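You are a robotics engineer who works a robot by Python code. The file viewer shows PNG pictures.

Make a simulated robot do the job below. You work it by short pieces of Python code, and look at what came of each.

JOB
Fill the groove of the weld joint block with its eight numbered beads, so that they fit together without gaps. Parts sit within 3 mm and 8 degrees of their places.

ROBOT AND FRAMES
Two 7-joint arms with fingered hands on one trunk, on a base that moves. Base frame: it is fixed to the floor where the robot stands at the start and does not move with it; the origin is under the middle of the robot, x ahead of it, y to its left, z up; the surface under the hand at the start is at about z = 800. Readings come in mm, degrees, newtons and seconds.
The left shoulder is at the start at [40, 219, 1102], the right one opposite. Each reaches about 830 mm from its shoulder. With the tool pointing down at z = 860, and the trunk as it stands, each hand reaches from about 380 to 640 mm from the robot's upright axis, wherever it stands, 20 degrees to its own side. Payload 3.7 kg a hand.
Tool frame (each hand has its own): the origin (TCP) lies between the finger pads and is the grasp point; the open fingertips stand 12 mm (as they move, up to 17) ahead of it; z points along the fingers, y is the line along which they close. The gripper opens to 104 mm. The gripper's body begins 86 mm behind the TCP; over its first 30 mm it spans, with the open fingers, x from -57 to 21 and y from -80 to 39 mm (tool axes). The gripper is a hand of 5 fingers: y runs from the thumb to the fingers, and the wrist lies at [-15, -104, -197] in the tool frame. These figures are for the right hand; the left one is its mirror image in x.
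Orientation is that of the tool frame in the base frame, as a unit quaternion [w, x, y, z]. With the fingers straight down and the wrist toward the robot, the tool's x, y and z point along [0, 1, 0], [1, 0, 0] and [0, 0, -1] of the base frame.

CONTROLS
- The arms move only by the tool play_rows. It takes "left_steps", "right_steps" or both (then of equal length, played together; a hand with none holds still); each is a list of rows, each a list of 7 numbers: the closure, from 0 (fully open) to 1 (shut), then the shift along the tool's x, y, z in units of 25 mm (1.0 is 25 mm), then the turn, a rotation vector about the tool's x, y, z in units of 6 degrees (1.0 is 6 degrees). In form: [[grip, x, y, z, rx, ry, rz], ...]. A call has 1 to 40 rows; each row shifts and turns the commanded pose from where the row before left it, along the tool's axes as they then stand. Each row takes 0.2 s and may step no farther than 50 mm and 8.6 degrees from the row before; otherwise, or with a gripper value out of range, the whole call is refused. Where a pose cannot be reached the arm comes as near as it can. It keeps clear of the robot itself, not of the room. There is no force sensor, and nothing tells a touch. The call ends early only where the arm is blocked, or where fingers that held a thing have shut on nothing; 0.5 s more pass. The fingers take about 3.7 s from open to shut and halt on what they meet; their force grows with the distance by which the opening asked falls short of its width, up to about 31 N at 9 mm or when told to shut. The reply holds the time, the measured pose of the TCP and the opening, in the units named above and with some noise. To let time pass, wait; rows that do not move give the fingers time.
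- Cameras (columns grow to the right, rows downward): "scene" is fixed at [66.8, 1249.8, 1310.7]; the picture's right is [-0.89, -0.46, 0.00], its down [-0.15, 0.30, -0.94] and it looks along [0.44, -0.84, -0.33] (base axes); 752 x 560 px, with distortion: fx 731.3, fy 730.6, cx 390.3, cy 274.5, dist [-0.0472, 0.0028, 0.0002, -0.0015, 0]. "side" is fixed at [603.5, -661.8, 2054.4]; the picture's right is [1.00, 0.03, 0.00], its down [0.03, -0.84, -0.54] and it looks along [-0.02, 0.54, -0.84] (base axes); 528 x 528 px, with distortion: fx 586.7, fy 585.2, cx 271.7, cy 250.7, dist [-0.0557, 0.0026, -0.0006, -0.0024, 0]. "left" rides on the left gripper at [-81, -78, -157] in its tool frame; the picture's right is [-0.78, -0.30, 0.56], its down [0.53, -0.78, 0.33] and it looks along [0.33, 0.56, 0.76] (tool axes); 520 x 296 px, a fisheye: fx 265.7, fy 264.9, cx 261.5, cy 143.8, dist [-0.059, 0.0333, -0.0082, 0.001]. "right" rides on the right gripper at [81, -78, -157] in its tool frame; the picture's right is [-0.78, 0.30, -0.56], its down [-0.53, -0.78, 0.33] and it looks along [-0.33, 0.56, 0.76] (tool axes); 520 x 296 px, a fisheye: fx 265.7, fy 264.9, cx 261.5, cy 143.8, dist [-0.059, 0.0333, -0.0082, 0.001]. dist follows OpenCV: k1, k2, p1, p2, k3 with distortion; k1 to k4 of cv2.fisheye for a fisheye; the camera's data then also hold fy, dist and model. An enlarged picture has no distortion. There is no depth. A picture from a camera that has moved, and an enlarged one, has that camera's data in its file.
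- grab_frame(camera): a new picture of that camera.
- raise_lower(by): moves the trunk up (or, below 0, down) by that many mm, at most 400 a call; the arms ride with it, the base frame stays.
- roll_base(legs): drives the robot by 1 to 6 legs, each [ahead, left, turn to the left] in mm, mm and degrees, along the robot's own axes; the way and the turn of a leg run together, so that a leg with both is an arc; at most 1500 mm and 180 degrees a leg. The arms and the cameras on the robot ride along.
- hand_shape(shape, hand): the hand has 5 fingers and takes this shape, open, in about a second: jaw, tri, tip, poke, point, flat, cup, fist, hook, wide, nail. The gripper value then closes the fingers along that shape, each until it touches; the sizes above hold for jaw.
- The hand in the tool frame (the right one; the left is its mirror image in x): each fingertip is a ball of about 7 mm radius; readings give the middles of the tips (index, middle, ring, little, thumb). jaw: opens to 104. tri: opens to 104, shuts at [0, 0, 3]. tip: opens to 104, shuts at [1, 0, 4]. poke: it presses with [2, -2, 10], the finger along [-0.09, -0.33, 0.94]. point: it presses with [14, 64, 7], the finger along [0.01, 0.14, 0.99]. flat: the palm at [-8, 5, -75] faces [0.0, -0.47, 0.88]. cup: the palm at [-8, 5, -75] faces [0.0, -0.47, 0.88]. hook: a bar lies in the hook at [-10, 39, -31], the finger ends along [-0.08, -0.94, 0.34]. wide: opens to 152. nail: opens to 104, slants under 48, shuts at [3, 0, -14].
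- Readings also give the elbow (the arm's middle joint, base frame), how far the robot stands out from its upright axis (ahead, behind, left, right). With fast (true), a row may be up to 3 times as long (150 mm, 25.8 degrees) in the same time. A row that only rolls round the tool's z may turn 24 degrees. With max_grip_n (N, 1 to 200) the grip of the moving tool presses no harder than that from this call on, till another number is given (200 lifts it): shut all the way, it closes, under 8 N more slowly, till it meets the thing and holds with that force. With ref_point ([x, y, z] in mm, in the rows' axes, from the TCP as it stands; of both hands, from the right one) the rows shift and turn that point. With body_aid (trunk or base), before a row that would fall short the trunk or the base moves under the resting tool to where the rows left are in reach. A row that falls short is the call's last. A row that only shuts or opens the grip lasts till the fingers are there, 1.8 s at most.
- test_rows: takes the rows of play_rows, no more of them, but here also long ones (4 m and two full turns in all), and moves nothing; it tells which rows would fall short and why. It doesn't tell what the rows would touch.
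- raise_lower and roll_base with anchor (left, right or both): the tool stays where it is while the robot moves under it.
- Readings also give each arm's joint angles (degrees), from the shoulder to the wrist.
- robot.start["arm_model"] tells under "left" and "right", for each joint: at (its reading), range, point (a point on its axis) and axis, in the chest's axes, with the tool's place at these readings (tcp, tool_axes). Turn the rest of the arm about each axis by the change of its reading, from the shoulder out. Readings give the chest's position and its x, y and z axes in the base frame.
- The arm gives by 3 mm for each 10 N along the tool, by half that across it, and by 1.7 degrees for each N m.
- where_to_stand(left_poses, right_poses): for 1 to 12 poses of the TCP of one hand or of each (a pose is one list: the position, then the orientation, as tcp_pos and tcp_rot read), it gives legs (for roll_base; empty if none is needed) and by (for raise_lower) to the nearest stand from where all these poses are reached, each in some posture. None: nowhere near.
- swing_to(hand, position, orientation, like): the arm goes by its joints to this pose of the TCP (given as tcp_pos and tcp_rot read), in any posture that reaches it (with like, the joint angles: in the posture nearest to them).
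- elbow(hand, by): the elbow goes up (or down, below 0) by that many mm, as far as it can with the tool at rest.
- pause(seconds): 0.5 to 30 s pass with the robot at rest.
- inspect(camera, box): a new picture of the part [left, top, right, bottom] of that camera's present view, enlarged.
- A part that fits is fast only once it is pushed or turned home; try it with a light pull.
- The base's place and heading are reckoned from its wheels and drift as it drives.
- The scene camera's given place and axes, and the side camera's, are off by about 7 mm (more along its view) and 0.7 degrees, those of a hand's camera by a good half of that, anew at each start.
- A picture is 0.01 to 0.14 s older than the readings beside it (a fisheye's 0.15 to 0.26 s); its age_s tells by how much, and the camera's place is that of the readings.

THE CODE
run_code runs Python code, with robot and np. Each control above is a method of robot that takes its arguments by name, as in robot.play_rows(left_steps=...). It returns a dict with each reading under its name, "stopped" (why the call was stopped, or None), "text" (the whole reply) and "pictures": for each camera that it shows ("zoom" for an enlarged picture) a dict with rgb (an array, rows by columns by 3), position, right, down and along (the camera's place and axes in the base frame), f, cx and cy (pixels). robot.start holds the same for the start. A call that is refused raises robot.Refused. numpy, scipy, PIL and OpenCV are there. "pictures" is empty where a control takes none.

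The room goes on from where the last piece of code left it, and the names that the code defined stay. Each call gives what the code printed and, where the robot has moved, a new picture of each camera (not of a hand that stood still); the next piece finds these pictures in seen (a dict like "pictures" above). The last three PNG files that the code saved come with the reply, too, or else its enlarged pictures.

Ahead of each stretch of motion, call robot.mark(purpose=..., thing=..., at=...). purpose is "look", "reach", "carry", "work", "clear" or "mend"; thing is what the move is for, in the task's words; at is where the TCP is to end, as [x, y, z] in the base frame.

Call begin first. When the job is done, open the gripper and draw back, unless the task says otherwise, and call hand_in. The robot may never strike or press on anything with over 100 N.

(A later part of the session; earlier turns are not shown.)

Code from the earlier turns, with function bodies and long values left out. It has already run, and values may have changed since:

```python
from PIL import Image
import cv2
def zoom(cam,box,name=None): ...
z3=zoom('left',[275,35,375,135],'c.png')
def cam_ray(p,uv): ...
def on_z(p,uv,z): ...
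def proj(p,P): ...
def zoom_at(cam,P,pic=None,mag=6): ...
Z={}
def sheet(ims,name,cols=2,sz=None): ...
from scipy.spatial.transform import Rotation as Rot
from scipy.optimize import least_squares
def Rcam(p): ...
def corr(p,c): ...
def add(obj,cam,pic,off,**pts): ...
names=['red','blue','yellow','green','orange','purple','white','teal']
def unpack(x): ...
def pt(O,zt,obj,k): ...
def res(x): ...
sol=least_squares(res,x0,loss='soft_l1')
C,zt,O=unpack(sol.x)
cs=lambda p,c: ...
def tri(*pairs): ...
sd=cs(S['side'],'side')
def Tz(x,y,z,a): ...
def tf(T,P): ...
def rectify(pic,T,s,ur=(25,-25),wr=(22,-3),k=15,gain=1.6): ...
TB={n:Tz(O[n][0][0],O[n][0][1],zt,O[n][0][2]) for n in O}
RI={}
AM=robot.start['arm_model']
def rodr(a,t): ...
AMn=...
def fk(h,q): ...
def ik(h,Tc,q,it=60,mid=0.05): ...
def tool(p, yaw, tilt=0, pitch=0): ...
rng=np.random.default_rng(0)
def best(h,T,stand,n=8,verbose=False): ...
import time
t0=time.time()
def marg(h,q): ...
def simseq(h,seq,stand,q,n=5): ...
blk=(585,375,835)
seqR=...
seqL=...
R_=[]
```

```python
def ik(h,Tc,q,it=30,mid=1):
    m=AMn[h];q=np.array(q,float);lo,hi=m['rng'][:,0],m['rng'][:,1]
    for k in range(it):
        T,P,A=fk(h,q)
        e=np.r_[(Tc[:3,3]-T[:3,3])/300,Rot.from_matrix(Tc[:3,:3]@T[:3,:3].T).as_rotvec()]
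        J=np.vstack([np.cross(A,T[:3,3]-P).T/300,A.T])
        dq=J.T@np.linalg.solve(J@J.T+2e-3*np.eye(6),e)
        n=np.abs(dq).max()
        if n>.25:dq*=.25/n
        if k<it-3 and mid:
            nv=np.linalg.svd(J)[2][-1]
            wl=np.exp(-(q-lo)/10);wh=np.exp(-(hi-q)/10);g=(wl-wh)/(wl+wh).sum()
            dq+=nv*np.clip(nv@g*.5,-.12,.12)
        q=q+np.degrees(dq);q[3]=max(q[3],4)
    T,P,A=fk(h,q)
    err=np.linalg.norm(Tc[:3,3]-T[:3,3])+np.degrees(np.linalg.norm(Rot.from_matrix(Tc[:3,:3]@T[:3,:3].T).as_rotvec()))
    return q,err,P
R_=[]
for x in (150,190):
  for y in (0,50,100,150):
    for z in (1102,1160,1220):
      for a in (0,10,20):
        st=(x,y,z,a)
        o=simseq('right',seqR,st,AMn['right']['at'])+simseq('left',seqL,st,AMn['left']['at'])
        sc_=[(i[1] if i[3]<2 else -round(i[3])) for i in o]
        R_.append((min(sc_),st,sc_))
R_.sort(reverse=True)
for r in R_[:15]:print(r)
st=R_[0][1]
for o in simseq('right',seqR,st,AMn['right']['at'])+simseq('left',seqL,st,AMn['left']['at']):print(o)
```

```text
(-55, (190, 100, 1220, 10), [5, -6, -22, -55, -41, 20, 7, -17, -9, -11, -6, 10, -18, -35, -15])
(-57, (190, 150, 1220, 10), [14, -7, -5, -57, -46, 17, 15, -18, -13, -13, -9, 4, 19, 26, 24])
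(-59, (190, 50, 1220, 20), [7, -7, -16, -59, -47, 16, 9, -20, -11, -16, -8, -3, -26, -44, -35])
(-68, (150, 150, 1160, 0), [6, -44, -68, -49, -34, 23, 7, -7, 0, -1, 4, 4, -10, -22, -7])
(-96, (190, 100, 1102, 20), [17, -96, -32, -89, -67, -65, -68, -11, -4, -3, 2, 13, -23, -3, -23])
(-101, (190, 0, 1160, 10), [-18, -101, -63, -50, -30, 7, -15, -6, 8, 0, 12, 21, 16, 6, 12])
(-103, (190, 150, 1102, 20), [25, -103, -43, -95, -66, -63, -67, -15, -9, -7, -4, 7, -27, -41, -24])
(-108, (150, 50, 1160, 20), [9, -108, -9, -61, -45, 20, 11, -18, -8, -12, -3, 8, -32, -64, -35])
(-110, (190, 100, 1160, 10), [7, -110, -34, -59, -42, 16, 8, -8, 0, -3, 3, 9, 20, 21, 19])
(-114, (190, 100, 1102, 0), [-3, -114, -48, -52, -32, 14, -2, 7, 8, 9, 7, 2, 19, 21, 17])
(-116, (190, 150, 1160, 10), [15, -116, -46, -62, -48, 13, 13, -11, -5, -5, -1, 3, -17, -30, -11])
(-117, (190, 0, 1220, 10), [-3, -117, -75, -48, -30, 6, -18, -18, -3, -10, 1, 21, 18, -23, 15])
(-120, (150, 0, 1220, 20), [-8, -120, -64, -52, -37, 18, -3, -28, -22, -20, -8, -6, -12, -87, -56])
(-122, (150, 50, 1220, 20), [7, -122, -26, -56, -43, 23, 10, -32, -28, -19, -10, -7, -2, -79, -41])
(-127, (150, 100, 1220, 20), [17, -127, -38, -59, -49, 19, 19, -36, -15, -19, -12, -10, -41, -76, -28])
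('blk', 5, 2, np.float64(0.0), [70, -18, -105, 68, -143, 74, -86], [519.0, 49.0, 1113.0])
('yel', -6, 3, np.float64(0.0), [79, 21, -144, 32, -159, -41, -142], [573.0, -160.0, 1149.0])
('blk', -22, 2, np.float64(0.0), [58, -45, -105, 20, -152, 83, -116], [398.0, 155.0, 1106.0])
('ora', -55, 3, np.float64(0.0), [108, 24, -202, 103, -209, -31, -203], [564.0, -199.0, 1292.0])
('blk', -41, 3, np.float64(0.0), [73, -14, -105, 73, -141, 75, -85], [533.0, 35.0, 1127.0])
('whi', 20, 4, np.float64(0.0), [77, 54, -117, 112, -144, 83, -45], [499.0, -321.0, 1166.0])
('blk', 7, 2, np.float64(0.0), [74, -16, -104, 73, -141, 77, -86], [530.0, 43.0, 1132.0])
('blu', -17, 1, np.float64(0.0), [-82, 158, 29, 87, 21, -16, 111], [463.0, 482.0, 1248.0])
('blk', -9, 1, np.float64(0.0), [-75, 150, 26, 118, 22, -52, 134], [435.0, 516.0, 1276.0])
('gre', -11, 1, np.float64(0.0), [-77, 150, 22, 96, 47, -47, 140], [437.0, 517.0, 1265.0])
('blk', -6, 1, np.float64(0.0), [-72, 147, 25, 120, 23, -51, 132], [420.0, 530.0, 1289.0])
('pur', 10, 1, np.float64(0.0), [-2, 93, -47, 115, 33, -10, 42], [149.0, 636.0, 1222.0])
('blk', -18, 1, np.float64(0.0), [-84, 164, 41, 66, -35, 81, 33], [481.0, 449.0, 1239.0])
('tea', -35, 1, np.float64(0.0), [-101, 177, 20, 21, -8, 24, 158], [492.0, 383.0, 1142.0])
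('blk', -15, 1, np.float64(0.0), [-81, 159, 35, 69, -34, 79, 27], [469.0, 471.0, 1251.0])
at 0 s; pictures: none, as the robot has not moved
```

```python
def ang_about(a,u,v):
    u=u-(u@a)[...,None]*a;v=v-(v@a)[...,None]*a
    return np.arctan2(np.cross(u,v)@a,(u*v).sum(-1))
def dec3(R,a1,a2,a3):
    # R = R(a1,t1)R(a2,t2)R(a3,t3); two branches
    v=R@a3;out=[]
    c=np.clip(v@a1,-1,1);n=np.cross(a1,a2);n/=np.linalg.norm(n)
    for s in (1,-1):
        z=c[:,None]*a1+s*np.sqrt(1-c*c)[:,None]*n
        t2=ang_about(a2,np.broadcast_to(a3,z.shape),z);t1=ang_about(a1,z,v)
        R12=(Rot.from_rotvec(t1[:,None]*a1)*Rot.from_rotvec(t2[:,None]*a2)).as_matrix()
        w=np.einsum('nji,nj->ni',R12,R@a2);t3=ang_about(a3,np.broadcast_to(a2,z.shape),w)
        out.append(np.degrees(np.stack([t1,t2,t3],1)))
    return out
PS=np.radians(np.arange(-180,180,4.))
for h,m in AMn.items():
    m['S']=m['pt'][1];m['W']=m['pt'][5];m['Wt']=m['R'].T@(m['W']-m['tcp'])
    q4=np.arange(0,160,.25);Ws=np.array([rodr(m['ax'][3],np.radians(a-m['at'][3]))@(m['W']-m['pt'][3])+m['pt'][3]-m['S'] for a in q4]);d=np.linalg.norm(Ws,axis=1)
    i=d.argmax();m['q4']=q4[i:][::-1];m['d']=d[i:][::-1];print(h,m['Wt'],d.max(),q4[i],np.interp(144,q4,d))
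def aik(h,Tc):
    m=AMn[h];W=Tc[:3,:3]@m['Wt']+Tc[:3,3]-m['S'];d=np.linalg.norm(W)
    if d>m['d'][-1] or d<m['d'][0]:return None
    q4=np.interp(d,m['d'],m['q4']);R4=rodr(m['ax'][3],np.radians(q4-m['at'][3]));W0=R4@(m['W']-m['pt'][3])+m['pt'][3]-m['S'];E0=m['pt'][3]-m['S']
    def fr(a,b):
        a=a/np.linalg.norm(a);b=b-(b@a)*a;b/=np.linalg.norm(b);return np.stack([a,b,np.cross(a,b)],1)
    R0=fr(W,np.array([0,0,-1.]))@fr(W0,E0).T
    R3=Rot.from_rotvec((PS*(1 if h=='left' else -1))[:,None]*W/d).as_matrix()@R0
    Rw=np.transpose(R3@R4,(0,2,1))@(Tc[:3,:3]@m['R'].T)
    c=m['rng'].mean(1);Q=[]
    for s in dec3(R3,*m['ax'][:3]):
        for w in dec3(Rw,*m['ax'][4:]):
            q=np.c_[s,np.full(len(PS),q4-m['at'][3]),w]+m['at'];Q.append((q-c+180)%360-180+c)
    Q=np.concatenate(Q);E=np.tile(R3@E0+m['S'],(4,1));M=np.minimum(Q-m['rng'][:,0],m['rng'][:,1]-Q).min(1)
    M=np.minimum(M,q4-15)
    return Q,E,M
def nodes(h,T,stand):
    r=aik(h,np.linalg.inv(Tz(*stand))@T)
    if r is None:return None
    Q,E,M=r;Ew=tf(Tz(*stand),E)
    ok=(M>-5)&((Ew[:,2]>930)|(Ew[:,0]<290))&((np.abs(E[:,1])>200)|(E[:,0]>200))
    return (Q[ok],Ew[ok],M[ok]) if ok.any() else None
def dp(h,Ts,stand,q0=None,step=25):
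    prev=None;hist=[]
    for i,T in enumerate(Ts):
        r=nodes(h,T,stand[i] if isinstance(stand,list) else stand)
        if r is None:return -99,None
        Q,E,M=r
        if prev is None:
            V=M.copy();bi=None
            if q0 is not None:V=np.where(np.abs(Q-q0).max(1)<step,V,-99)
        else:
            D=np.abs(Q[:,None]-prev[0][None]).max(2);X=np.where(D<step,np.minimum(prev[1][None],M[:,None])-D*1e-3,-99);bi=X.argmax(1);V=X.max(1)
        prev=(Q,V);hist.append((Q,E,bi))
    j=int(V.argmax());v=V[j];path=[]
    for Q,E,bi in hist[::-1]:
        path.append((Q[j],E[j]))
        if bi is not None:j=bi[j]
    return v,path[::-1]
def carryTs(a,b,n=14):
    a=np.array(a,float);b=np.array(b,float);Ts=[tool(a[:3],a[3],a[4])]
    for s in np.linspace(0,1,n):
        v=a+(b-a)*s;Ts.append(tool((v[0],v[1],900),v[3],v[4]))
    return Ts+[tool(b[:3],b[3],b[4])]
jobs={'2':('left',(705,352,812,-12,0),(588,365,837,17,0)),'3':('right',(890,-17,812,97,-30),(583,385,837,17,-30)),'4':('left',(630,510,812,53,0),(582,387,851,17,0)),'5':('right',(494,-340,812,209,0),(590,360,851,17,0)),'6':('left',(440,537,812,-13,0),(594,345,865,-163,0)),'7':('right',(656,-152,812,-48,0),(587,368,865,17,0)),'8':('left',(855,388,812,-5,0),(580,392,865,-163,0))}
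R_=[];t0=time.time()
for x in (160,200):
  for y in (0,50,100,150):
    for z in (1102,1160,1220):
      for a in (0,10,20):
        st=(x,y,z,a)
        sc_=[round(dp(h,carryTs(p,q),st)[0]) for h,p,q in jobs.values()]
        R_.append((min(sc_),sum(sc_),st,sc_))
R_.sort(reverse=True)
for r in R_[:15]:print(r)
print(time.time()-t0)
```

```text
left [  14.99 -104.4  -197.25] 611.3651708590755 7.5 227.67019052321726
right [ -14.99 -104.5  -197.15] 611.2757431475934 7.5 227.67522095849517
(-99, -22, (160, 150, 1102, 10), [20, -4, 19, -99, 9, 19, 14])
(-99, -30, (200, 100, 1160, 10), [13, -99, 13, -2, 15, 9, 21])
(-99, -30, (200, 50, 1160, 10), [15, -99, 15, 0, 21, -1, 19])
(-99, -31, (200, 150, 1102, 20), [20, 5, 18, -99, 10, 0, 15])
(-99, -34, (200, 100, 1102, 20), [20, -4, 19, -99, 16, 5, 9])
(-99, -35, (200, 50, 1220, 10), [19, -99, 19, 0, 23, -2, 5])
(-99, -35, (160, 100, 1220, 0), [18, -99, 17, -1, 19, -3, 14])
(-99, -37, (200, 150, 1160, 10), [13, -5, 12, -99, 6, 12, 24])
(-99, -38, (200, 150, 1220, 0), [10, -99, 9, -1, 7, 8, 28])
(-99, -38, (200, 100, 1220, 0), [10, -99, 10, 0, 16, -2, 27])
(-99, -39, (200, 100, 1160, 20), [22, -5, 21, -4, 19, 7, -99])
(-99, -42, (200, 150, 1160, 20), [21, 5, 20, -99, 11, 3, -3])
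(-99, -44, (160, 100, 1160, 0), [14, -99, 13, -5, 15, -2, 20])
(-99, -47, (200, 150, 1102, 10), [12, -5, 10, -99, 4, 10, 21])
(-99, -52, (160, 100, 1102, 0), [12, -99, 12, -5, 14, -2, 16])
15.255534410476685
at 0 s; pictures: none, as the robot has not moved
```

```python
def pm(h,a,st,up=900):
    return round(dp(h,[tool(a[:3],a[3],a[4]),tool((a[0],a[1],(a[2]+up)/2),a[3],a[4]),tool((a[0],a[1],up),a[3],a[4])],st)[0])
poses={'R red':('right',(431,-202,812,-66,0)),'R blk':('right',(585,375,835,17,0)),'R blk t-20':('right',(585,375,835,17,-20)),'R blk t-30':('right',(585,375,835,17,-30)),'R blk197':('right',(585,375,835,197,0)),'R yel-20':('right',(890,-17,812,97,-20)),'R yel-30':('right',(890,-17,812,97,-30)),'R ora209':('right',(494,-340,812,209,0)),'R ora29':('right',(494,-340,812,29,0)),'R whi':('right',(656,-152,812,-48,0)),'R whi132':('right',(656,-152,812,132,0)),'L whi':('left',(656,-152,812,-48,0)),'L blu':('left',(705,352,812,-12,0)),'L gre':('left',(630,510,812,53,0)),'L blk':('left',(585,375,835,17,0)),'L blk197':('left',(585,375,865,197,0)),'L pur':('left',(450,537,812,-13,0)),'L pur77':('left',(450,537,812,77,0)),'L pur-103':('left',(450,537,812,-103,0)),'R pur77':('right',(450,537,812,77,0)),'R pur167':('right',(440,537,812,167,0)),'L tea':('left',(855,388,812,-5,0))}
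hs=(-30,-20,-10,0,10,20,30,40,50)
for x,y,z in [(200,80,1130),(200,150,1130),(200,80,1190),(200,150,1190)]:
    print(x,y,z,hs)
    for k,(h,a) in poses.items(): print('  %-12s'%k,' '.join('%4d'%pm(h,a,(x,y,z,t)) for t in hs))
```

```text
200 80 1130 (-30, -20, -10, 0, 10, 20, 30, 40, 50)
  R red           6   -2  -99  -99  -99  -99  -99  -99  -99
  R blk         -99  -99  -99  -99    4   15   25   31   29
  R blk t-20    -99  -99  -99  -99  -99    1   13   20   23
  R blk t-30    -99  -99  -99  -99  -99  -99    6   14   19
  R blk197      -99  -99  -99  -99  -99  -99  -99   22   28
  R yel-20      -99  -99  -99  -99   25   43   55   61   44
  R yel-30      -99  -99  -99   18   40   54   59   52   41
  R ora209       16   14   12   12   23   18   15   15   17
  R ora29        37   29   23   18   16   17   19   23   12
  R whi          29   31   28   24   16    8    1   -4  -99
  R whi132      -99   20   27   29   31   28   39   33   31
  L whi          39   38   25   13    0  -99  -99  -99  -99
  L blu          15   19   26   33   42   52   42   26   10
  L gre          12   14   19   26   33   37   40   39   24
  L blk         -99  -99   -2    5   13   21   30   39   33
  L blk197       31   30   17   19   19   17   12  -99  -99
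  L pur          21   17   15   16   18   23   30   39   48
  L pur77        -5  -99   -4    0    6   13   21   28   33
  L pur-103      30   34   29   37   24   27   26   25   19
  R pur77       -99  -99  -99  -99  -99  -99    4   17   30
  R pur167      -99  -99  -99  -99  -99  -99  -99  -99   16
  L tea          49   55   60   48   32  -99  -99  -99  -99
200 150 1130 (-30, -20, -10, 0, 10, 20, 30, 40, 50)
  R red           6   -1  -99  -99  -99  -99  -99  -99  -99
  R blk         -99  -99   -4    6   16   26   32   25   17
  R blk t-20    -99  -99  -99  -99    4   13   20   24   21
  R blk t-30    -99  -99  -99  -99   -3    7   14   20   18
  R blk197      -99  -99  -99  -99  -99    6   23   29   31
  R yel-20      -99  -99  -99  -99   22   40   52   53   38
  R yel-30      -99  -99  -99   16   38   52   61   48   35
  R ora209       15   13   10   17   27   27   25   26   30
  R ora29        51   42   36   32   31   32   24   16    8
  R whi          36   33   30   23   15    8    3   -1   -2
  R whi132      -99    6   22   25   24   22   35   29   32
  L whi          38   25   11   -3  -99  -99  -99  -99  -99
  L blu          10   15   22   31   40   49   35   21    7
  L gre           4    8   13   21   29   34   37   34   21
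  L blk         -99  -99   -4    3   11   20   28   36   26
  L blk197       28   24   24   24   23   20   15   -1  -99
  L pur           6    3    1    2    6   12   19   27   36
  L pur77       -99  -99  -99  -99   -1    7   15   23   29
  L pur-103      26   25   27   30   32   34   34   32   29
  R pur77       -99  -99  -99  -99   -5    6   17   28   38
  R pur167      -99  -99  -99  -99  -99  -99   -1   18   33
  L tea          44   51   57   52   37   10  -99  -99  -99
200 80 1190 (-30, -20, -10, 0, 10, 20, 30, 40, 50)
  R red           9    1  -99  -99  -99  -99  -99  -99  -99
  R blk         -99  -99  -99  -99    3   14   25   31   29
  R blk t-20    -99  -99  -99  -99  -99    0   12   20   23
  R blk t-30    -99  -99  -99  -99  -99  -99    5   14   19
  R blk197      -99  -99  -99  -99  -99  -99  -99   18   31
  R yel-20      -99  -99  -99  -99   11   35   48   57   46
  R yel-30      -99  -99  -99  -99   31   47   58   55   45
  R ora209       19   18   17   11   15   21   18   17   19
  R ora29        40   32   25   21   19   19   22   27   12
  R whi          29   31   28   25   19   11    4   -1   -4
  R whi132      -99    2   29   33   35   34   44   37   24
  L whi          42   36   24   11   -2  -99  -99  -99  -99
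  L blu          18   22   28   36   45   54   39   24    6
  L gre          15   17   22   28   36   39   42   37   21
  L blk         -99   -3    2    8   15   23   32   41   32
  L blk197       35   21   24   24   22   20   15  -99  -99
  L pur          24   20   18   18   21   26   33   41   51
  L pur77        -1   -2   -1    3    9   16   23   31   33
  L pur-103      36   28   34   43   32   31   30   28    9
  R pur77       -99  -99  -99  -99  -99  -99    3   16   28
  R pur167      -99  -99  -99  -99  -99  -99  -99  -99    4
  L tea          52   58   54   41   22  -99  -99  -99  -99
200 150 1190 (-30, -20, -10, 0, 10, 20, 30, 40, 50)
  R red           9    2  -99  -99  -99  -99  -99  -99  -99
  R blk         -99  -99   -3    6   17   26   31   28   20
  R blk t-20    -99  -99  -99  -99    4   13   20   23   20
  R blk t-30    -99  -99  -99  -99   -3    7   14   20   18
  R blk197      -99  -99  -99  -99  -99  -99   22   32   34
  R yel-20      -99  -99  -99  -99    7   32   45   52   42
  R yel-30      -99  -99  -99  -99   29   44   54   52   38
  R ora209       18   18   15   16   24   30   28   29   32
  R ora29        53   45   38   35   26   34   30   18   13
  R whi          37   34   31   26   18   11    6    3    2
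  R whi132      -99  -99   24   29   30   29   41   33   30
  L whi          37   23    9  -99  -99  -99  -99  -99  -99
  L blu          13   18   25   33   42   47   33   19    4
  L gre           7   11   16   23   31   34   38   32   19
  L blk         -99  -99    0    7   14   22   30   36   26
  L blk197       30   28   29   28   27   23   16  -99  -99
  L pur           9    6    4    6    9   14   21   29   38
  L pur77       -99  -99  -99   -4    3   10   18   26   30
  L pur-103      29   25   29   33   39   38   38   35   31
  R pur77       -99  -99  -99  -99   -5    6   17   28   39
  R pur167      -99  -99  -99  -99  -99  -99  -99   14   31
  L tea          46   53   59   46   28  -99  -99  -99  -99
at 0 s; pictures: none, as the robot has not moved
```

```python
def pose7(T):
    q=Rot.from_matrix(T[:3,:3]).as_quat();return [float(v) for v in list(T[:3,3])+[q[3],q[0],q[1],q[2]]]
for x in (820,880,940):
    r=robot.where_to_stand(left_poses=[pose7(tool((x,330,850),0))],right_poses=[pose7(tool((x,-100,850),0))]);print(x,r['text'])
r=robot.where_to_stand(right_poses=[pose7(tool((890,-17,812),97,-20)),pose7(tool((585,375,835),17,-20))]);print(r['text'])
robot.mark(purpose='reach',thing='bead 1',at=[429,-203,813])
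r=robot.hand_shape(shape='tip',hand='right');print(r['text']);last=r
g=robot.grab_frame(camera='right');print(g.keys());print(g['text'])
Image.fromarray(g['pictures']['right']['rgb']).resize((1040,592)).save('a.png')
sheet([zoom('side',[130,140,240,240])['rgb'],zoom('side',[0,130,130,420])['rgb']],'b.png')
```

```text
820 legs: [[225.0, 0.0, 0.0]]
by: 0.0
880 legs: [[300.0, 0.0, 0.0]]
by: 0.0
940 legs: [[375.0, 0.0, 0.0]]
by: 0.0
legs: [[300.0, 150.0, 0.0], [0.0, 0.0, 15.0]]
by: 0.0
clock: 0.9
left_tcp_pos: [380.9, 443.1, 1044.1]
left_tcp_rot: [0.0, 0.707, 0.708, -0.001]
left_width: 103.5
left_shape: jaw
left_fingertips: [[-6.6, 57.8, 3.3], [11.1, 59.3, 4.4], [28.2, 60.2, 0.2], [42.9, 57.2, -18.9], [0.0, -58.9, 2.3]]
left_joint angles: [2.5, 80.8, 34.8, 114.7, 83.1, -93.1, 19.2]
left_elbow: [59.6, 534.3, 1060.0]
right_tcp_pos: [425.8, 7.3, 1126.7]
right_tcp_rot: [0.0, 0.707, 0.708, -0.002]
right_width: 103.1
right_shape: tip
right_fingertips: [[0.7, 58.0, 3.3], [-8.8, -3.9, -41.9], [-25.0, -6.7, -50.0], [-36.8, -8.7, -55.9], [-0.7, -59.5, 2.3]]
right_joint angles: [114.5, 16.3, -74.0, 102.1, -99.4, 104.5, -97.0]
right_elbow: [318.5, -288.5, 1232.2]
trunk travel left (down, up): [-339.0, 132.0]
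robot x, y, heading: [-3.3, -2.4, -0.2]
stands out: [493.0, 380.0, 601.0, 349.0]
chest position: [1.9, 2.1, 1101.8]
chest axes: [[1.0, 0.0, -0.001], [0.0, 1.0, -0.002], [0.001, 0.002, 1.0]]
dict_keys(['stopped', 'text', 'taken', 'pictures'])
taken
at 1 s; pictures: scene, side, a.png, b.png
```

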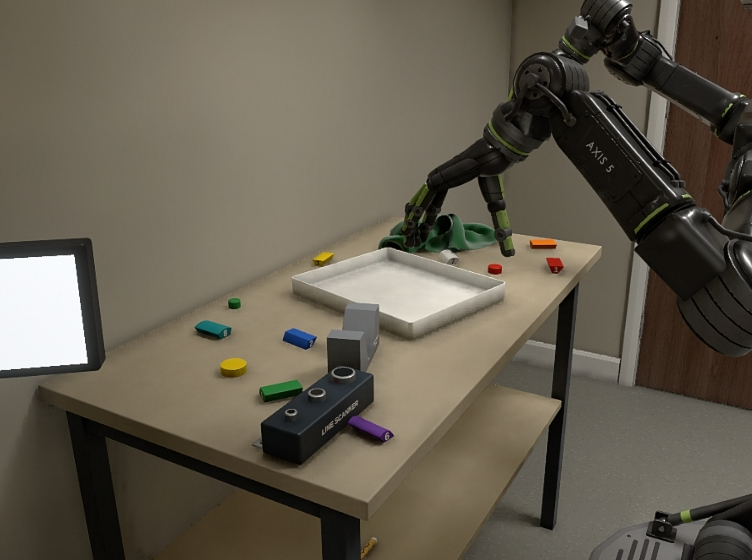

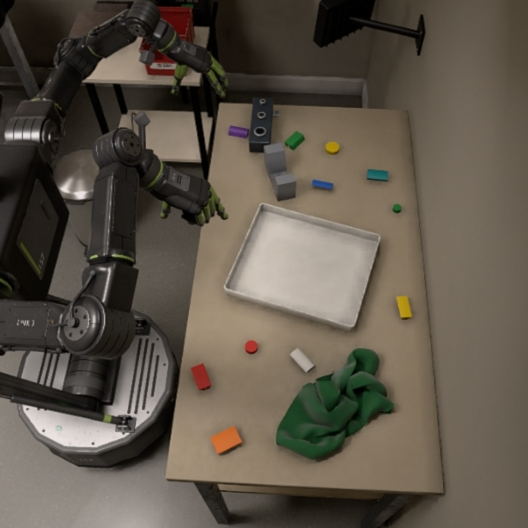

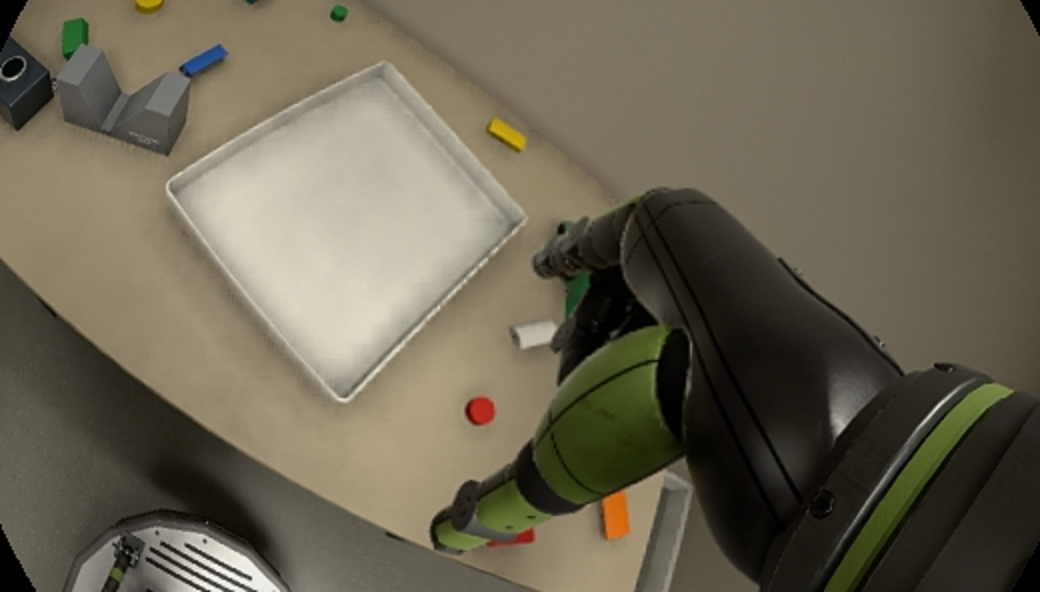

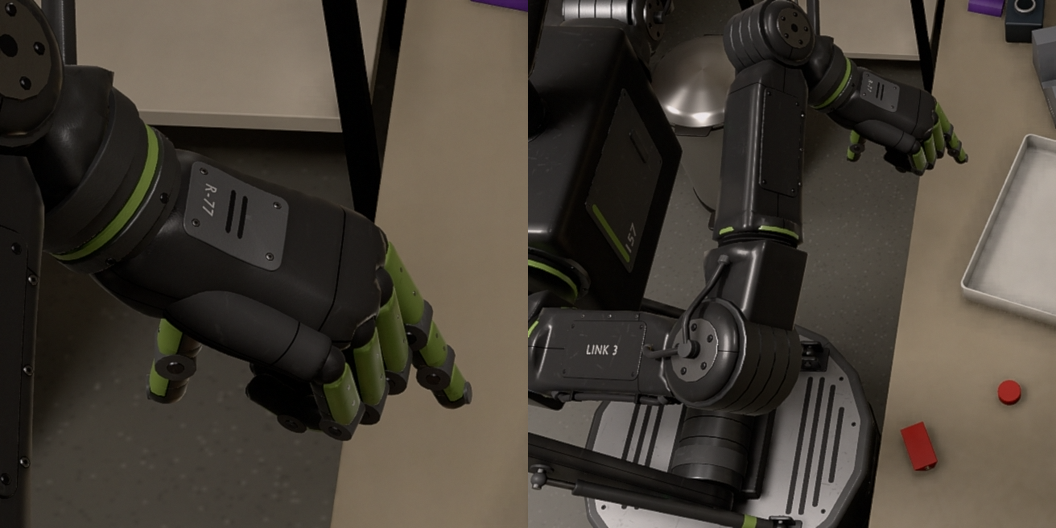

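```python
def Tof(r,h):
    q=r[h+'_tcp_rot'];T=np.eye(4);T[:3,:3]=Rot.from_quat([q[1],q[2],q[3],q[0]]).as_matrix();T[:3,3]=r[h+'_tcp_pos'];return T
def viaTs(pts,n=8):
    Ts=[tool(pts[0][:3],*pts[0][3:])]
    for a,b in zip(pts[:-1],pts[1:]):
        a=np.array(a,float);b=np.array(b,float)
        k=int(max(1,np.ceil(max(np.linalg.norm((b-a)[:3])/35,abs(b[3]-a[3])/9,abs(b[4]-a[4])/6))))
        for s in np.linspace(0,1,k+1)[1:]:
            v=a+(b-a)*s;Ts.append(tool(v[:3],*v[3:]))
    return Ts
J={'2':('left',[(705,352,812,-12,15),(705,352,900,-12,15),(588,365,900,17,15),(588,365,837,17,15)]),
'3':('right',[(890,-17,812,97,-20),(880,-17,900,97,-20),(583,385,900,17,-20),(583,385,837,17,-20)]),
'4':('left',[(630,510,812,53,15),(630,510,900,53,15),(582,387,900,17,15),(582,387,851,17,15)]),
'5':('right',[(494,-340,812,209,-10),(494,-340,880,209,-10),(640,-220,900,160,-10),(760,20,900,90,-10),(590,360,900,17,-10),(590,360,851,17,-10)]),
'6':('left',[(455,530,812,-65,15),(455,530,900,-65,15),(594,345,900,-163,15),(594,345,865,-163,15)]),
'7':('right',[(656,-152,812,-48,0),(656,-152,900,-48,0),(587,368,900,17,0),(587,368,865,17,0)]),
'8':('left',[(855,388,812,-5,0),(855,388,900,-5,0),(580,392,900,-163,0),(580,392,865,-163,0)])}
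for z in (1102,1160):
    print('red',z,[round(dp('right',viaTs([(426,7,1127+z-1102,0,0),(429,-203,880,-66,t),(429,-203,812,-66,t)]),(2,2,z,0),q0=AMn['right']['at'])[0]) for t in (0,-15,-20)],[pm('right',(429,-203,812,-66,t),(2,2,z,0)) for t in (0,-15,-20)])
    for x,y in [(160,150),(200,100),(200,150),(200,200),(240,150)]:
        for a in (10,20,30,40):
            print((x,y,z,a),[round(dp(h,viaTs(p),(x,y,z,a))[0]) for h,p in J.values()])
def ball_overlay(pic,Ps,r=7):
    im=np.clip(pic['rgb']*1.8,0,255).astype(np.uint8).copy()
    for P in Ps:
        d=P-pic['position'];d/=np.linalg.norm(d);e1=np.cross(d,[0.1,0.2,1]);e1/=np.linalg.norm(e1);e2=np.cross(d,e1)
        t=np.linspace(0,2*np.pi,40);uv=proj(pic,P+r*(np.cos(t)[:,None]*e1+np.sin(t)[:,None]*e2))
        for u in uv: cv2.circle(im,tuple(np.round(u).astype(int).tolist()),1,(255,0,0),-1)
    return im
ims=[];FT={}
for h in ('right','left'):
    tips=tf(Tof(last,h),np.array(last[h+'_fingertips'])[[0,4]])
    for c in ([h,'side']+(['scene'] if h=='left' else [])):
        for i,P in enumerate(tips):
            z=zoom_at(c,P,mag=14);FT[h,c,i]=(z,P);im=ball_overlay(cs(z,c),[P]);u,v=proj(cs(z,c),P)[0].round().astype(int)
            im=np.pad(im,((130,130),(130,130),(0,0)));ims.append(cv2.resize(im[v:v+260,u:u+260],(390,390)))
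sheet(ims,'a.png',cols=4)
```

```text
red 1102 [20, 18, 17] [21, 18, 17]
(160, 150, 1102, 10) [25, -99, 23, -99, 20, 19, 14]
(160, 150, 1102, 20) [32, 14, 28, -99, 18, 10, -99]
(160, 150, 1102, 30) [25, 22, 30, -99, 7, -4, -99]
(160, 150, 1102, 40) [11, 18, 17, -99, -99, -4, -99]
(200, 100, 1102, 10) [15, -99, 13, -99, 24, 9, 18]
(200, 100, 1102, 20) [23, 3, 22, -99, 21, 5, 9]
(200, 100, 1102, 30) [32, 14, 30, -99, 15, -2, -99]
(200, 100, 1102, 40) [23, 17, 28, -99, 2, -99, -99]
(200, 150, 1102, 10) [17, 2, 14, -99, 14, 10, 21]
(200, 150, 1102, 20) [25, 12, 23, -99, 20, -1, 15]
(200, 150, 1102, 30) [31, 19, 29, -99, 19, -99, -99]
(200, 150, 1102, 40) [18, 11, 24, -99, 4, -99, -99]
(200, 200, 1102, 10) [20, 10, 17, -99, 6, 7, 22]
(200, 200, 1102, 20) [28, 18, 25, -99, 13, 0, 17]
(200, 200, 1102, 30) [25, 13, 28, -99, 18, -99, -99]
(200, 200, 1102, 40) [12, 5, 20, -99, 1, -99, -99]
(240, 150, 1102, 10) [8, -1, 6, -99, 10, 2, 24]
(240, 150, 1102, 20) [16, 9, 14, -99, 15, -99, 21]
(240, 150, 1102, 30) [24, 12, 22, -99, 22, -99, 14]
(240, 150, 1102, 40) [24, 4, 28, -99, 15, -99, -99]
red 1160 [21, 19, 18] [21, 19, 18]
(160, 150, 1160, 10) [27, -99, 24, -99, 21, 19, -99]
(160, 150, 1160, 20) [32, 10, 29, -99, 21, 12, -99]
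(160, 150, 1160, 30) [24, 22, 30, -99, 3, 4, -99]
(160, 150, 1160, 40) [9, 20, 15, -99, -99, -2, -99]
(200, 100, 1160, 10) [16, -99, 15, -99, 25, 9, 21]
(200, 100, 1160, 20) [25, 3, 23, -99, 24, 7, -99]
(200, 100, 1160, 30) [33, 14, 32, -99, 18, -5, -99]
(200, 100, 1160, 40) [22, 19, 27, -99, -99, -99, -99]
(200, 150, 1160, 10) [18, 2, 16, -99, 16, 12, 24]
(200, 150, 1160, 20) [26, 12, 24, -99, 22, 4, -3]
(200, 150, 1160, 30) [30, 19, 30, -99, 20, -3, -99]
(200, 150, 1160, 40) [17, 13, 23, -99, 1, -99, -99]
(200, 200, 1160, 10) [21, 8, 19, -99, 8, 9, 27]
(200, 200, 1160, 20) [28, 17, 26, -99, 14, 1, 2]
(200, 200, 1160, 30) [24, 15, 28, -99, 18, -99, -99]
(200, 200, 1160, 40) [11, 7, 19, 2, -1, -99, -99]
(240, 150, 1160, 10) [10, 0, 8, -99, 11, 4, 26]
(240, 150, 1160, 20) [18, 9, 15, -99, 16, -4, 24]
(240, 150, 1160, 30) [25, 14, 23, -99, 23, -99, 3]
(240, 150, 1160, 40) [24, 6, 28, 0, 15, -99, -99]
at 1 s; pictures: a.png
```

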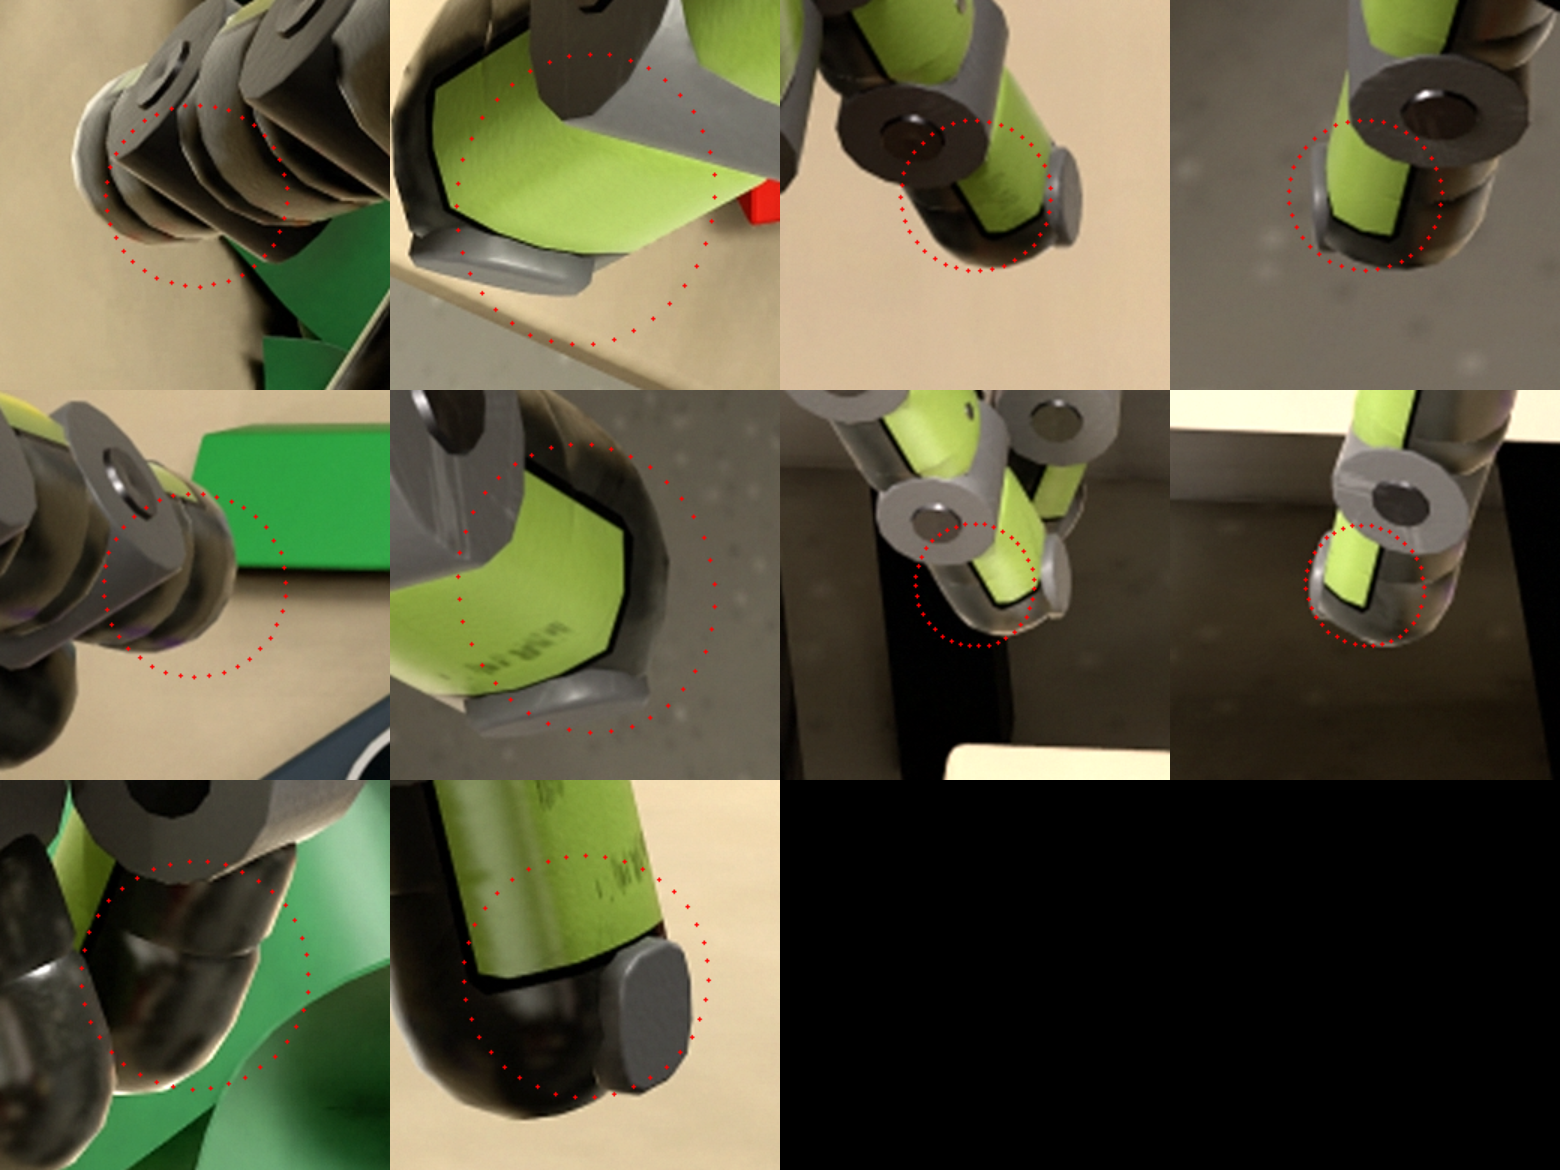

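```python
J['5']=('right',[(494,-340,812,29,0),(494,-340,880,29,0),(650,-220,900,50,0),(740,60,900,110,0),(590,360,900,197,0),(590,360,851,197,0)])
J['7']=('right',[(656,-152,812,132,0),(656,-152,900,132,0),(680,100,900,160,0),(587,368,900,197,0),(587,368,865,197,0)])
R_=[]
for z in (1102,1150):
  for x in (210,230,250):
    for y in (110,135,160):
      for a in (26,30,34):
        s=[round(dp(h,viaTs(p),(x,y,z,a))[0]) for h,p in J.values()];R_.append((min(s),min(s[:-1]),(x,y,z,a),s))
for r in sorted(R_,reverse=True)[:8]:print(r)
for r in sorted(R_,key=lambda r:-r[1])[:6]:print(r)
# fingertip centres as seen (offsets in the 1.5x tiles from the drawn centre)
offs={('right','right',0):(-42,-40),('right','right',1):(-48,-72),('right','side',0):(8,0),('right','side',1):(42,-5),('left','left',0):(-45,-20),('left','left',1):(-65,-25),('left','side',0):(20,-6),('left','side',1):(22,-2),('left','scene',0):(-40,8),('left','scene',1):(-50,2)}
ftobs=[]
for (h,c,i),o in offs.items():
    z,P=FT[h,c,i];ftobs.append((c,z,P,proj(cs(z,c),P)[0]+np.array(o)/1.5))
def res2(x):
    Cc=unpack(x)[0];r=list(res(x))
    for c,z,P,uv in ftobs:
        q=corr(z,Cc[c]);r+=list((proj(q,P)[0]-uv)*((P-q['position'])@q['along'])/q['f']/0.7)
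    return np.array(r)
sol2=least_squares(res2,sol.x,loss='soft_l1')
C,zt,O=unpack(sol2.x);print(C,zt,res2(sol2.x)[-20:]*.7)
for k,v in O.items(): print(k,v[0],round(v[1],1))
print(O['block'][2])
```

```text
(14, 15, (230, 160, 1150, 26), [24, 15, 22, 16, 19, 23, 14])
(13, 13, (250, 135, 1150, 30), [22, 13, 20, 14, 24, 25, 15])
(13, 13, (230, 160, 1102, 26), [23, 15, 21, 13, 18, 16, 18])
(12, 12, (250, 160, 1150, 26), [20, 12, 18, 14, 17, 14, 22])
(12, 12, (250, 160, 1102, 26), [19, 12, 17, 12, 16, 18, 20])
(12, 12, (230, 135, 1102, 26), [22, 12, 20, 14, 23, 15, 18])
(11, 12, (230, 135, 1150, 26), [23, 12, 21, 16, 24, 18, 11])
(11, 11, (250, 135, 1150, 26), [19, 11, 17, 15, 21, 19, 22])
(-99, 17, (210, 135, 1150, 30), [31, 17, 29, 17, 22, 23, -99])
(-99, 16, (210, 110, 1150, 34), [31, 17, 32, 16, 17, 24, -99])
(-99, 16, (210, 135, 1150, 34), [28, 17, 31, 16, 17, 24, -99])
(-99, 16, (210, 160, 1150, 26), [29, 16, 27, 17, 22, 22, -99])
(-99, 16, (210, 160, 1150, 30), [31, 18, 29, 16, 22, 24, -99])
(-99, 15, (230, 110, 1150, 34), [29, 16, 28, 15, 20, 25, -99])
{'scene': array([  3.78,   0.21, -14.5 ,  -0.18,  -0.03,   0.15]), 'side': array([-3.76,  2.35,  4.13, -0.11, -0.08,  0.12]), 'left': array([ 2.51, -0.02, -1.26, -0.22,  0.33,  0.2 ]), 'right': array([ 3.64,  2.62, -1.76,  0.11, -0.07, -0.16])} 799.5188954673373 [ 0.9   0.08  0.46  0.26  1.31 -1.5  -1.27 -0.99  1.29  1.06  0.89 -0.57 -0.17  0.1   0.01 -0.3  -0.27  0.15 -0.12  0.5 ]
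block [585.4  367.62  16.95] 49.6
red [ 429.26 -205.66  -65.74] 55.6
blue [703.46 354.44 -12.17] 55.9
yellow [889.34 -19.84 -83.22] 55.7
green [628.02 507.97  52.65] 55.8
orange [ 492.3  -344.14 -151.17] 55.8
purple [461.29 535.61 -12.69] 55.9
white [ 654.24 -155.33  -47.59] 55.4
teal [854.11 386.37  -5.27] 55.5
{'bl': (np.float64(69.79972226590911), 0), 'br': (np.float64(-69.79972226015263), 0), 'ol': (np.float64(69.79972226590911), np.float64(70.32294782657681)), 'or': (np.float64(-69.79972226015263), np.float64(70.32294782657681)), 'il': (np.float64(40.75031304422481), np.float64(70.32294782657681)), 'ir': (np.float64(-42.45778213170897), np.float64(70.32294782657681)), 'gl': (np.float64(16.739774490794286), np.float64(11.078993238693302)), 'gr': (np.float64(5.186261677422962), np.float64(11.078993238693302))}
at 1 s; pictures: none, as the robot has not moved
```

```python
from scipy.ndimage import gaussian_filter1d, map_coordinates
def dome(tl,tr,top,n=6):
    s=np.linspace(0,1,n+1)[1:-1];return [(tr[0]+(tl[0]-tr[0])*t,tl[1]+(top-tl[1])*4*t*(1-t)) for t in s]
POLY={'red':[(5.8,0),(-5.6,0),(-18.4,16),(12.2,16)],'blue':[(9.3,0),(-7.5,0),(-18.7,14),(1.4,14)],'yellow':[(6.8,0),(-7.4,0),(-13,14),(14.6,14)],'green':[(13.5,0),(-14.5,0),(-5.8,14),(19.1,14)],'orange':[(10.6,0),(-9.3,0),(-20.5,14),(19.3,14)]}
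for n,(bl,br,tr,tl) in {'purple':((9.4,0),(-10.2,0),(-1.7,11.2),(18.4,11.2)),'white':((11.9,0),(-10.7,0),(-19.2,11.2),(5.3,11.2)),'teal':((10.8,0),(-10.9,0),(-15.4,11.2),(17.4,11.2))}.items():
    POLY[n]=[bl,br,tr]+dome(tl,tr,15.3)+[tl]
POLY['block']=[(69.8,0),(-69.8,0),(-69.8,70.3),(-42.3,70.3),(5.0,11),(17.0,11),(40.8,70.3),(69.8,70.3)]
POLY={k:np.array(v,float) for k,v in POLY.items()}
LEN={k:56. for k in POLY};LEN['block']=50.
def com(p):
    x,y=p.T;x1,y1=np.roll(x,-1),np.roll(y,-1);c=x*y1-x1*y;return np.array([((x+x1)*c).sum(),((y+y1)*c).sum()])/(3*c.sum())
print({k:com(v).round(1).tolist() for k,v in POLY.items()})
TB={n:Tz(O[n][0][0],O[n][0][1],zt,O[n][0][2]) for n in O}
def par(T,near=0):
    R=T[:3,:3];M=R@np.array([[0,1,0],[1,0,0],[0,0,-1.]])   # = Rz(yaw) Rx(tilt) Ry(pitch)
    y,t,p=Rot.from_matrix(M).as_euler('ZXY',degrees=True);y=(y-near+180)%360-180+near
    return np.r_[T[:3,3],y,t,p]
def path(pts,v=40,w=7.5,v0=12,v1=8,smooth=25,n=None):
    P=np.array([list(p)+[0]*(6-len(p)) for p in pts],float)
    def dist(D): return np.maximum(np.linalg.norm(D[:,:3],axis=1),np.linalg.norm(D[:,3:],axis=1)*v/w)+1e-6
    s=np.r_[0,np.cumsum(dist(np.diff(P,axis=0)))];N=max(int(s[-1]),8)
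    X=np.stack([np.interp(np.linspace(0,s[-1],N),s,P[:,i]) for i in range(6)],1)
    if smooth and len(P)>2:
        k=min(N-1,int(4*smooth));Xe=np.r_[2*X[0]-X[k:0:-1],X,2*X[-1]-X[-2:-k-2:-1]]
        X=gaussian_filter1d(Xe,min(smooth,k/4),axis=0)[k:k+N];X[0]=P[0];X[-1]=P[-1]
    s=np.r_[0,np.cumsum(dist(np.diff(X,axis=0)))]
    vel=np.minimum(v,np.minimum(np.sqrt(v0**2+16*s),np.sqrt(v1**2+12*(s[-1]-s))))
    t=np.r_[0,np.cumsum(np.diff(s)/((vel[1:]+vel[:-1])/2))];n=n or int(np.ceil(t[-1]))
    return np.stack([np.interp(np.linspace(0,t[-1],n+1),t,X[:,i]) for i in range(6)],1)
def rows_of(X,g):
    Ts=[tool(x[:3],*x[3:]) for x in X];g=np.broadcast_to(g,len(X)-1);out=[]
    for a,b,gg in zip(Ts[:-1],Ts[1:],g):
        D=np.linalg.inv(a)@b;out.append([float(gg)]+(D[:3,3]/25).tolist()+(np.degrees(Rot.from_matrix(D[:3,:3]).as_rotvec())/6).tolist())
    return out
def show(r,hs=('left','right')):
    print('t',r['clock'],'stopped',r['stopped'],'chest',r['chest position'],r['robot x, y, heading'])
    for h in hs: print(h,par(Tof(r,h)),'w',r[h+'_width'],'tips',r[h+'_fingertips'][0],r[h+'_fingertips'][4],'q',r[h+'_joint angles'],'elb',r[h+'_elbow'])
def play(**kw):
    global last
    last=robot.play_rows(**kw);show(last,[h for h in('left','right') if h+'_steps' in kw])
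    ex=[l for l in last['text'].split('\n') if not any(l.startswith(k) for k in ('clock','left_','right_','trunk travel','robot x','stands','chest'))]
    if ex:print(ex)
    return last
def grasp_T(Tb,uw,flip,tilt,ball=(0,0,3.5)):
    G=tool((0,uw[0],uw[1]),180 if flip else 0,tilt);G[:3,3]-=G[:3,:3]@np.array(ball);return Tb@G
G=par(grasp_T(TB['red'],(-2,10.3),False,-20));print(G)
X=path([par(Tof(last,'right')),G+[0,0,90,0,0,0],G+[0,0,32,0,0,0]])
rows=rows_of(X,0.29);print(len(rows))
print(robot.test_rows(right_steps=rows)['text'])
```

```text
{'red': [-1.7, 9.2], 'blue': [-4.0, 7.2], 'yellow': [0.3, 7.7], 'green': [3.0, 6.9], 'orange': [-0.0, 7.8], 'purple': [4.8, 7.0], 'white': [-4.0, 7.1], 'teal': [0.6, 7.5], 'block': [-1.5, 30.0]}
[ 428.53 -205.98  813.11  -65.74  -20.      0.  ]
14
every row is in reach
right fingertips at the last pose, as now bent (base frame): [[452.0, -259.0, 841.0], [432.0, -200.0, 887.0], [419.0, -202.0, 900.0], [410.0, -205.0, 910.0], [404.0, -153.0, 843.0]]
at 1 s; pictures: scene, side
```

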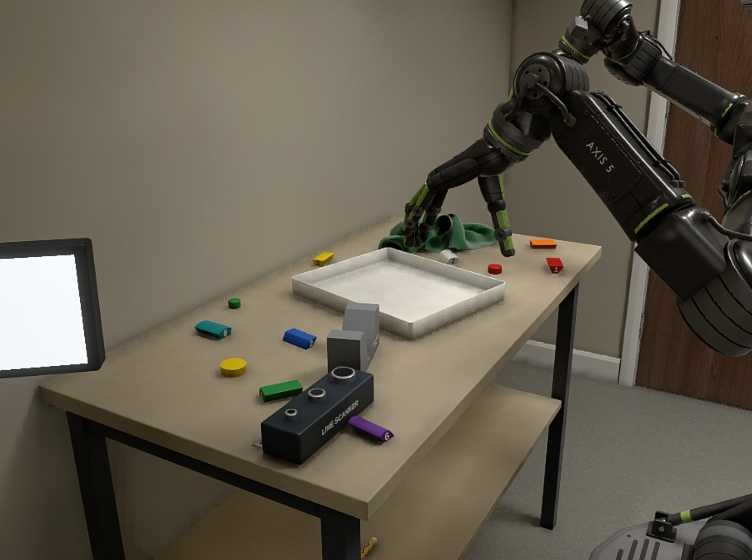

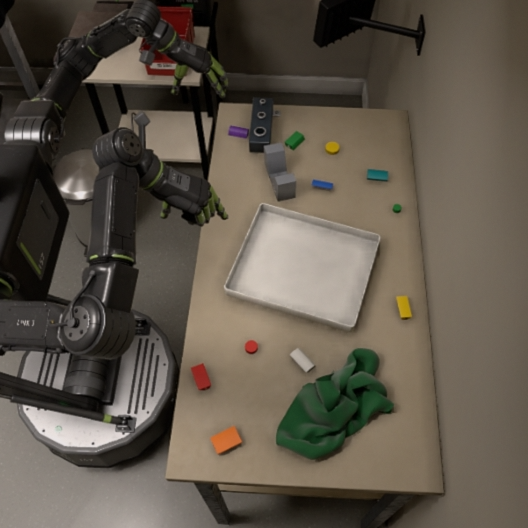

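```python
robot.mark(purpose='reach',thing='bead 1',at=G[:3].tolist())
play(right_steps=rows)
print(X[-1])
def zoom_pts(cam,P,pad=1.25,minh=0):
    g=robot.grab_frame(camera=cam)['pictures'][cam];H,W=g['rgb'].shape[:2]
    q=camw(g,cam);uv=proj(q,P);c=(uv.max(0)+uv.min(0))/2;h=np.maximum((uv.max(0)-uv.min(0))/2*pad,minh)
    b=[max(0,c[0]-h[0]),max(0,c[1]-h[1]),min(W,c[0]+h[0]),min(H,c[1]+h[1])]
    z=zoom(cam,[int(round(x)) for x in b]);z['cam']=cam;return z
ODO=np.eye(4)   # world <- the robot's reckoned base frame
def camw(p,cam=None,Cc=None,odo=None):
    cam=cam or p['cam'];q=corr(p,(Cc or C)[cam])
    if cam in('left','right'):
        D=ODO if odo is None else odo
        q['position']=tf(D,q['position'])[0]
        for k in('right','down','along'):q[k]=D[:3,:3]@q[k]
    return q
def verts(n,T): return tf(T,[(s*LEN[n]/2,u,w) for s in(-1,1) for u,w in POLY[n]])
def tips(h,r=None): r=r or last;return tf(ODO@Tof(r,h),np.array(r[h+'_fingertips'])[[0,4]])
def draw(z,objs,balls=(),gain=1.5,q=None):
    q=q or camw(z);im=np.clip(z['rgb']*gain,0,255).astype(np.uint8).copy()
    for n,T in objs.items():
        uv=proj(q,verts(n,T));k=len(POLY[n])
        for i in range(k):
            for a,b in((i,(i+1)%k),(k+i,k+(i+1)%k),(i,k+i)):
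                if np.abs(uv[[a,b]]).max()<5000: cv2.line(im,tuple((uv[a]*16).round().astype(int).tolist()),tuple((uv[b]*16).round().astype(int).tolist()),(0,255,255),1,cv2.LINE_AA,4)
    for P in balls:
        d=P-q['position'];d/=np.linalg.norm(d);e1=np.cross(d,[0.1,0.2,1]);e1/=np.linalg.norm(e1);e2=np.cross(d,e1);t=np.linspace(0,2*np.pi,30)
        for u in proj(q,P+7*(np.cos(t)[:,None]*e1+np.sin(t)[:,None]*e2)): cv2.circle(im,tuple(np.round(u).astype(int).tolist()),1,(255,0,255),-1)
    return im
P=np.r_[verts('red',TB['red']),tips('right')]
V1=[zoom_pts(c,P,1.4) for c in('right','side','scene')];r_v1=last
sheet([draw(z,{'red':TB['red']},tips('right')) for z in V1],'a.png',cols=2)
```

```text
t 4.8 stopped None chest [1.2, 2.4, 1102.4] [-3.3, -2.4, -0.2]
right [ 428.7  -206.    844.8   -65.71  -19.77    0.13] w 71.6 tips [-0.1, 42.7, 4.4] [0.3, -45.2, 3.4] q [107.7, 22.3, -125.8, 101.2, -90.6, 98.4, -48.1] elb [327.6, -323.6, 1183.2]
["right joints allow a turn about the tool's z of: [240.0, -100.0]"]
[ 428.53 -205.98  845.11  -65.74  -20.      0.  ]
at 5 s; pictures: scene, right, side, a.png
```

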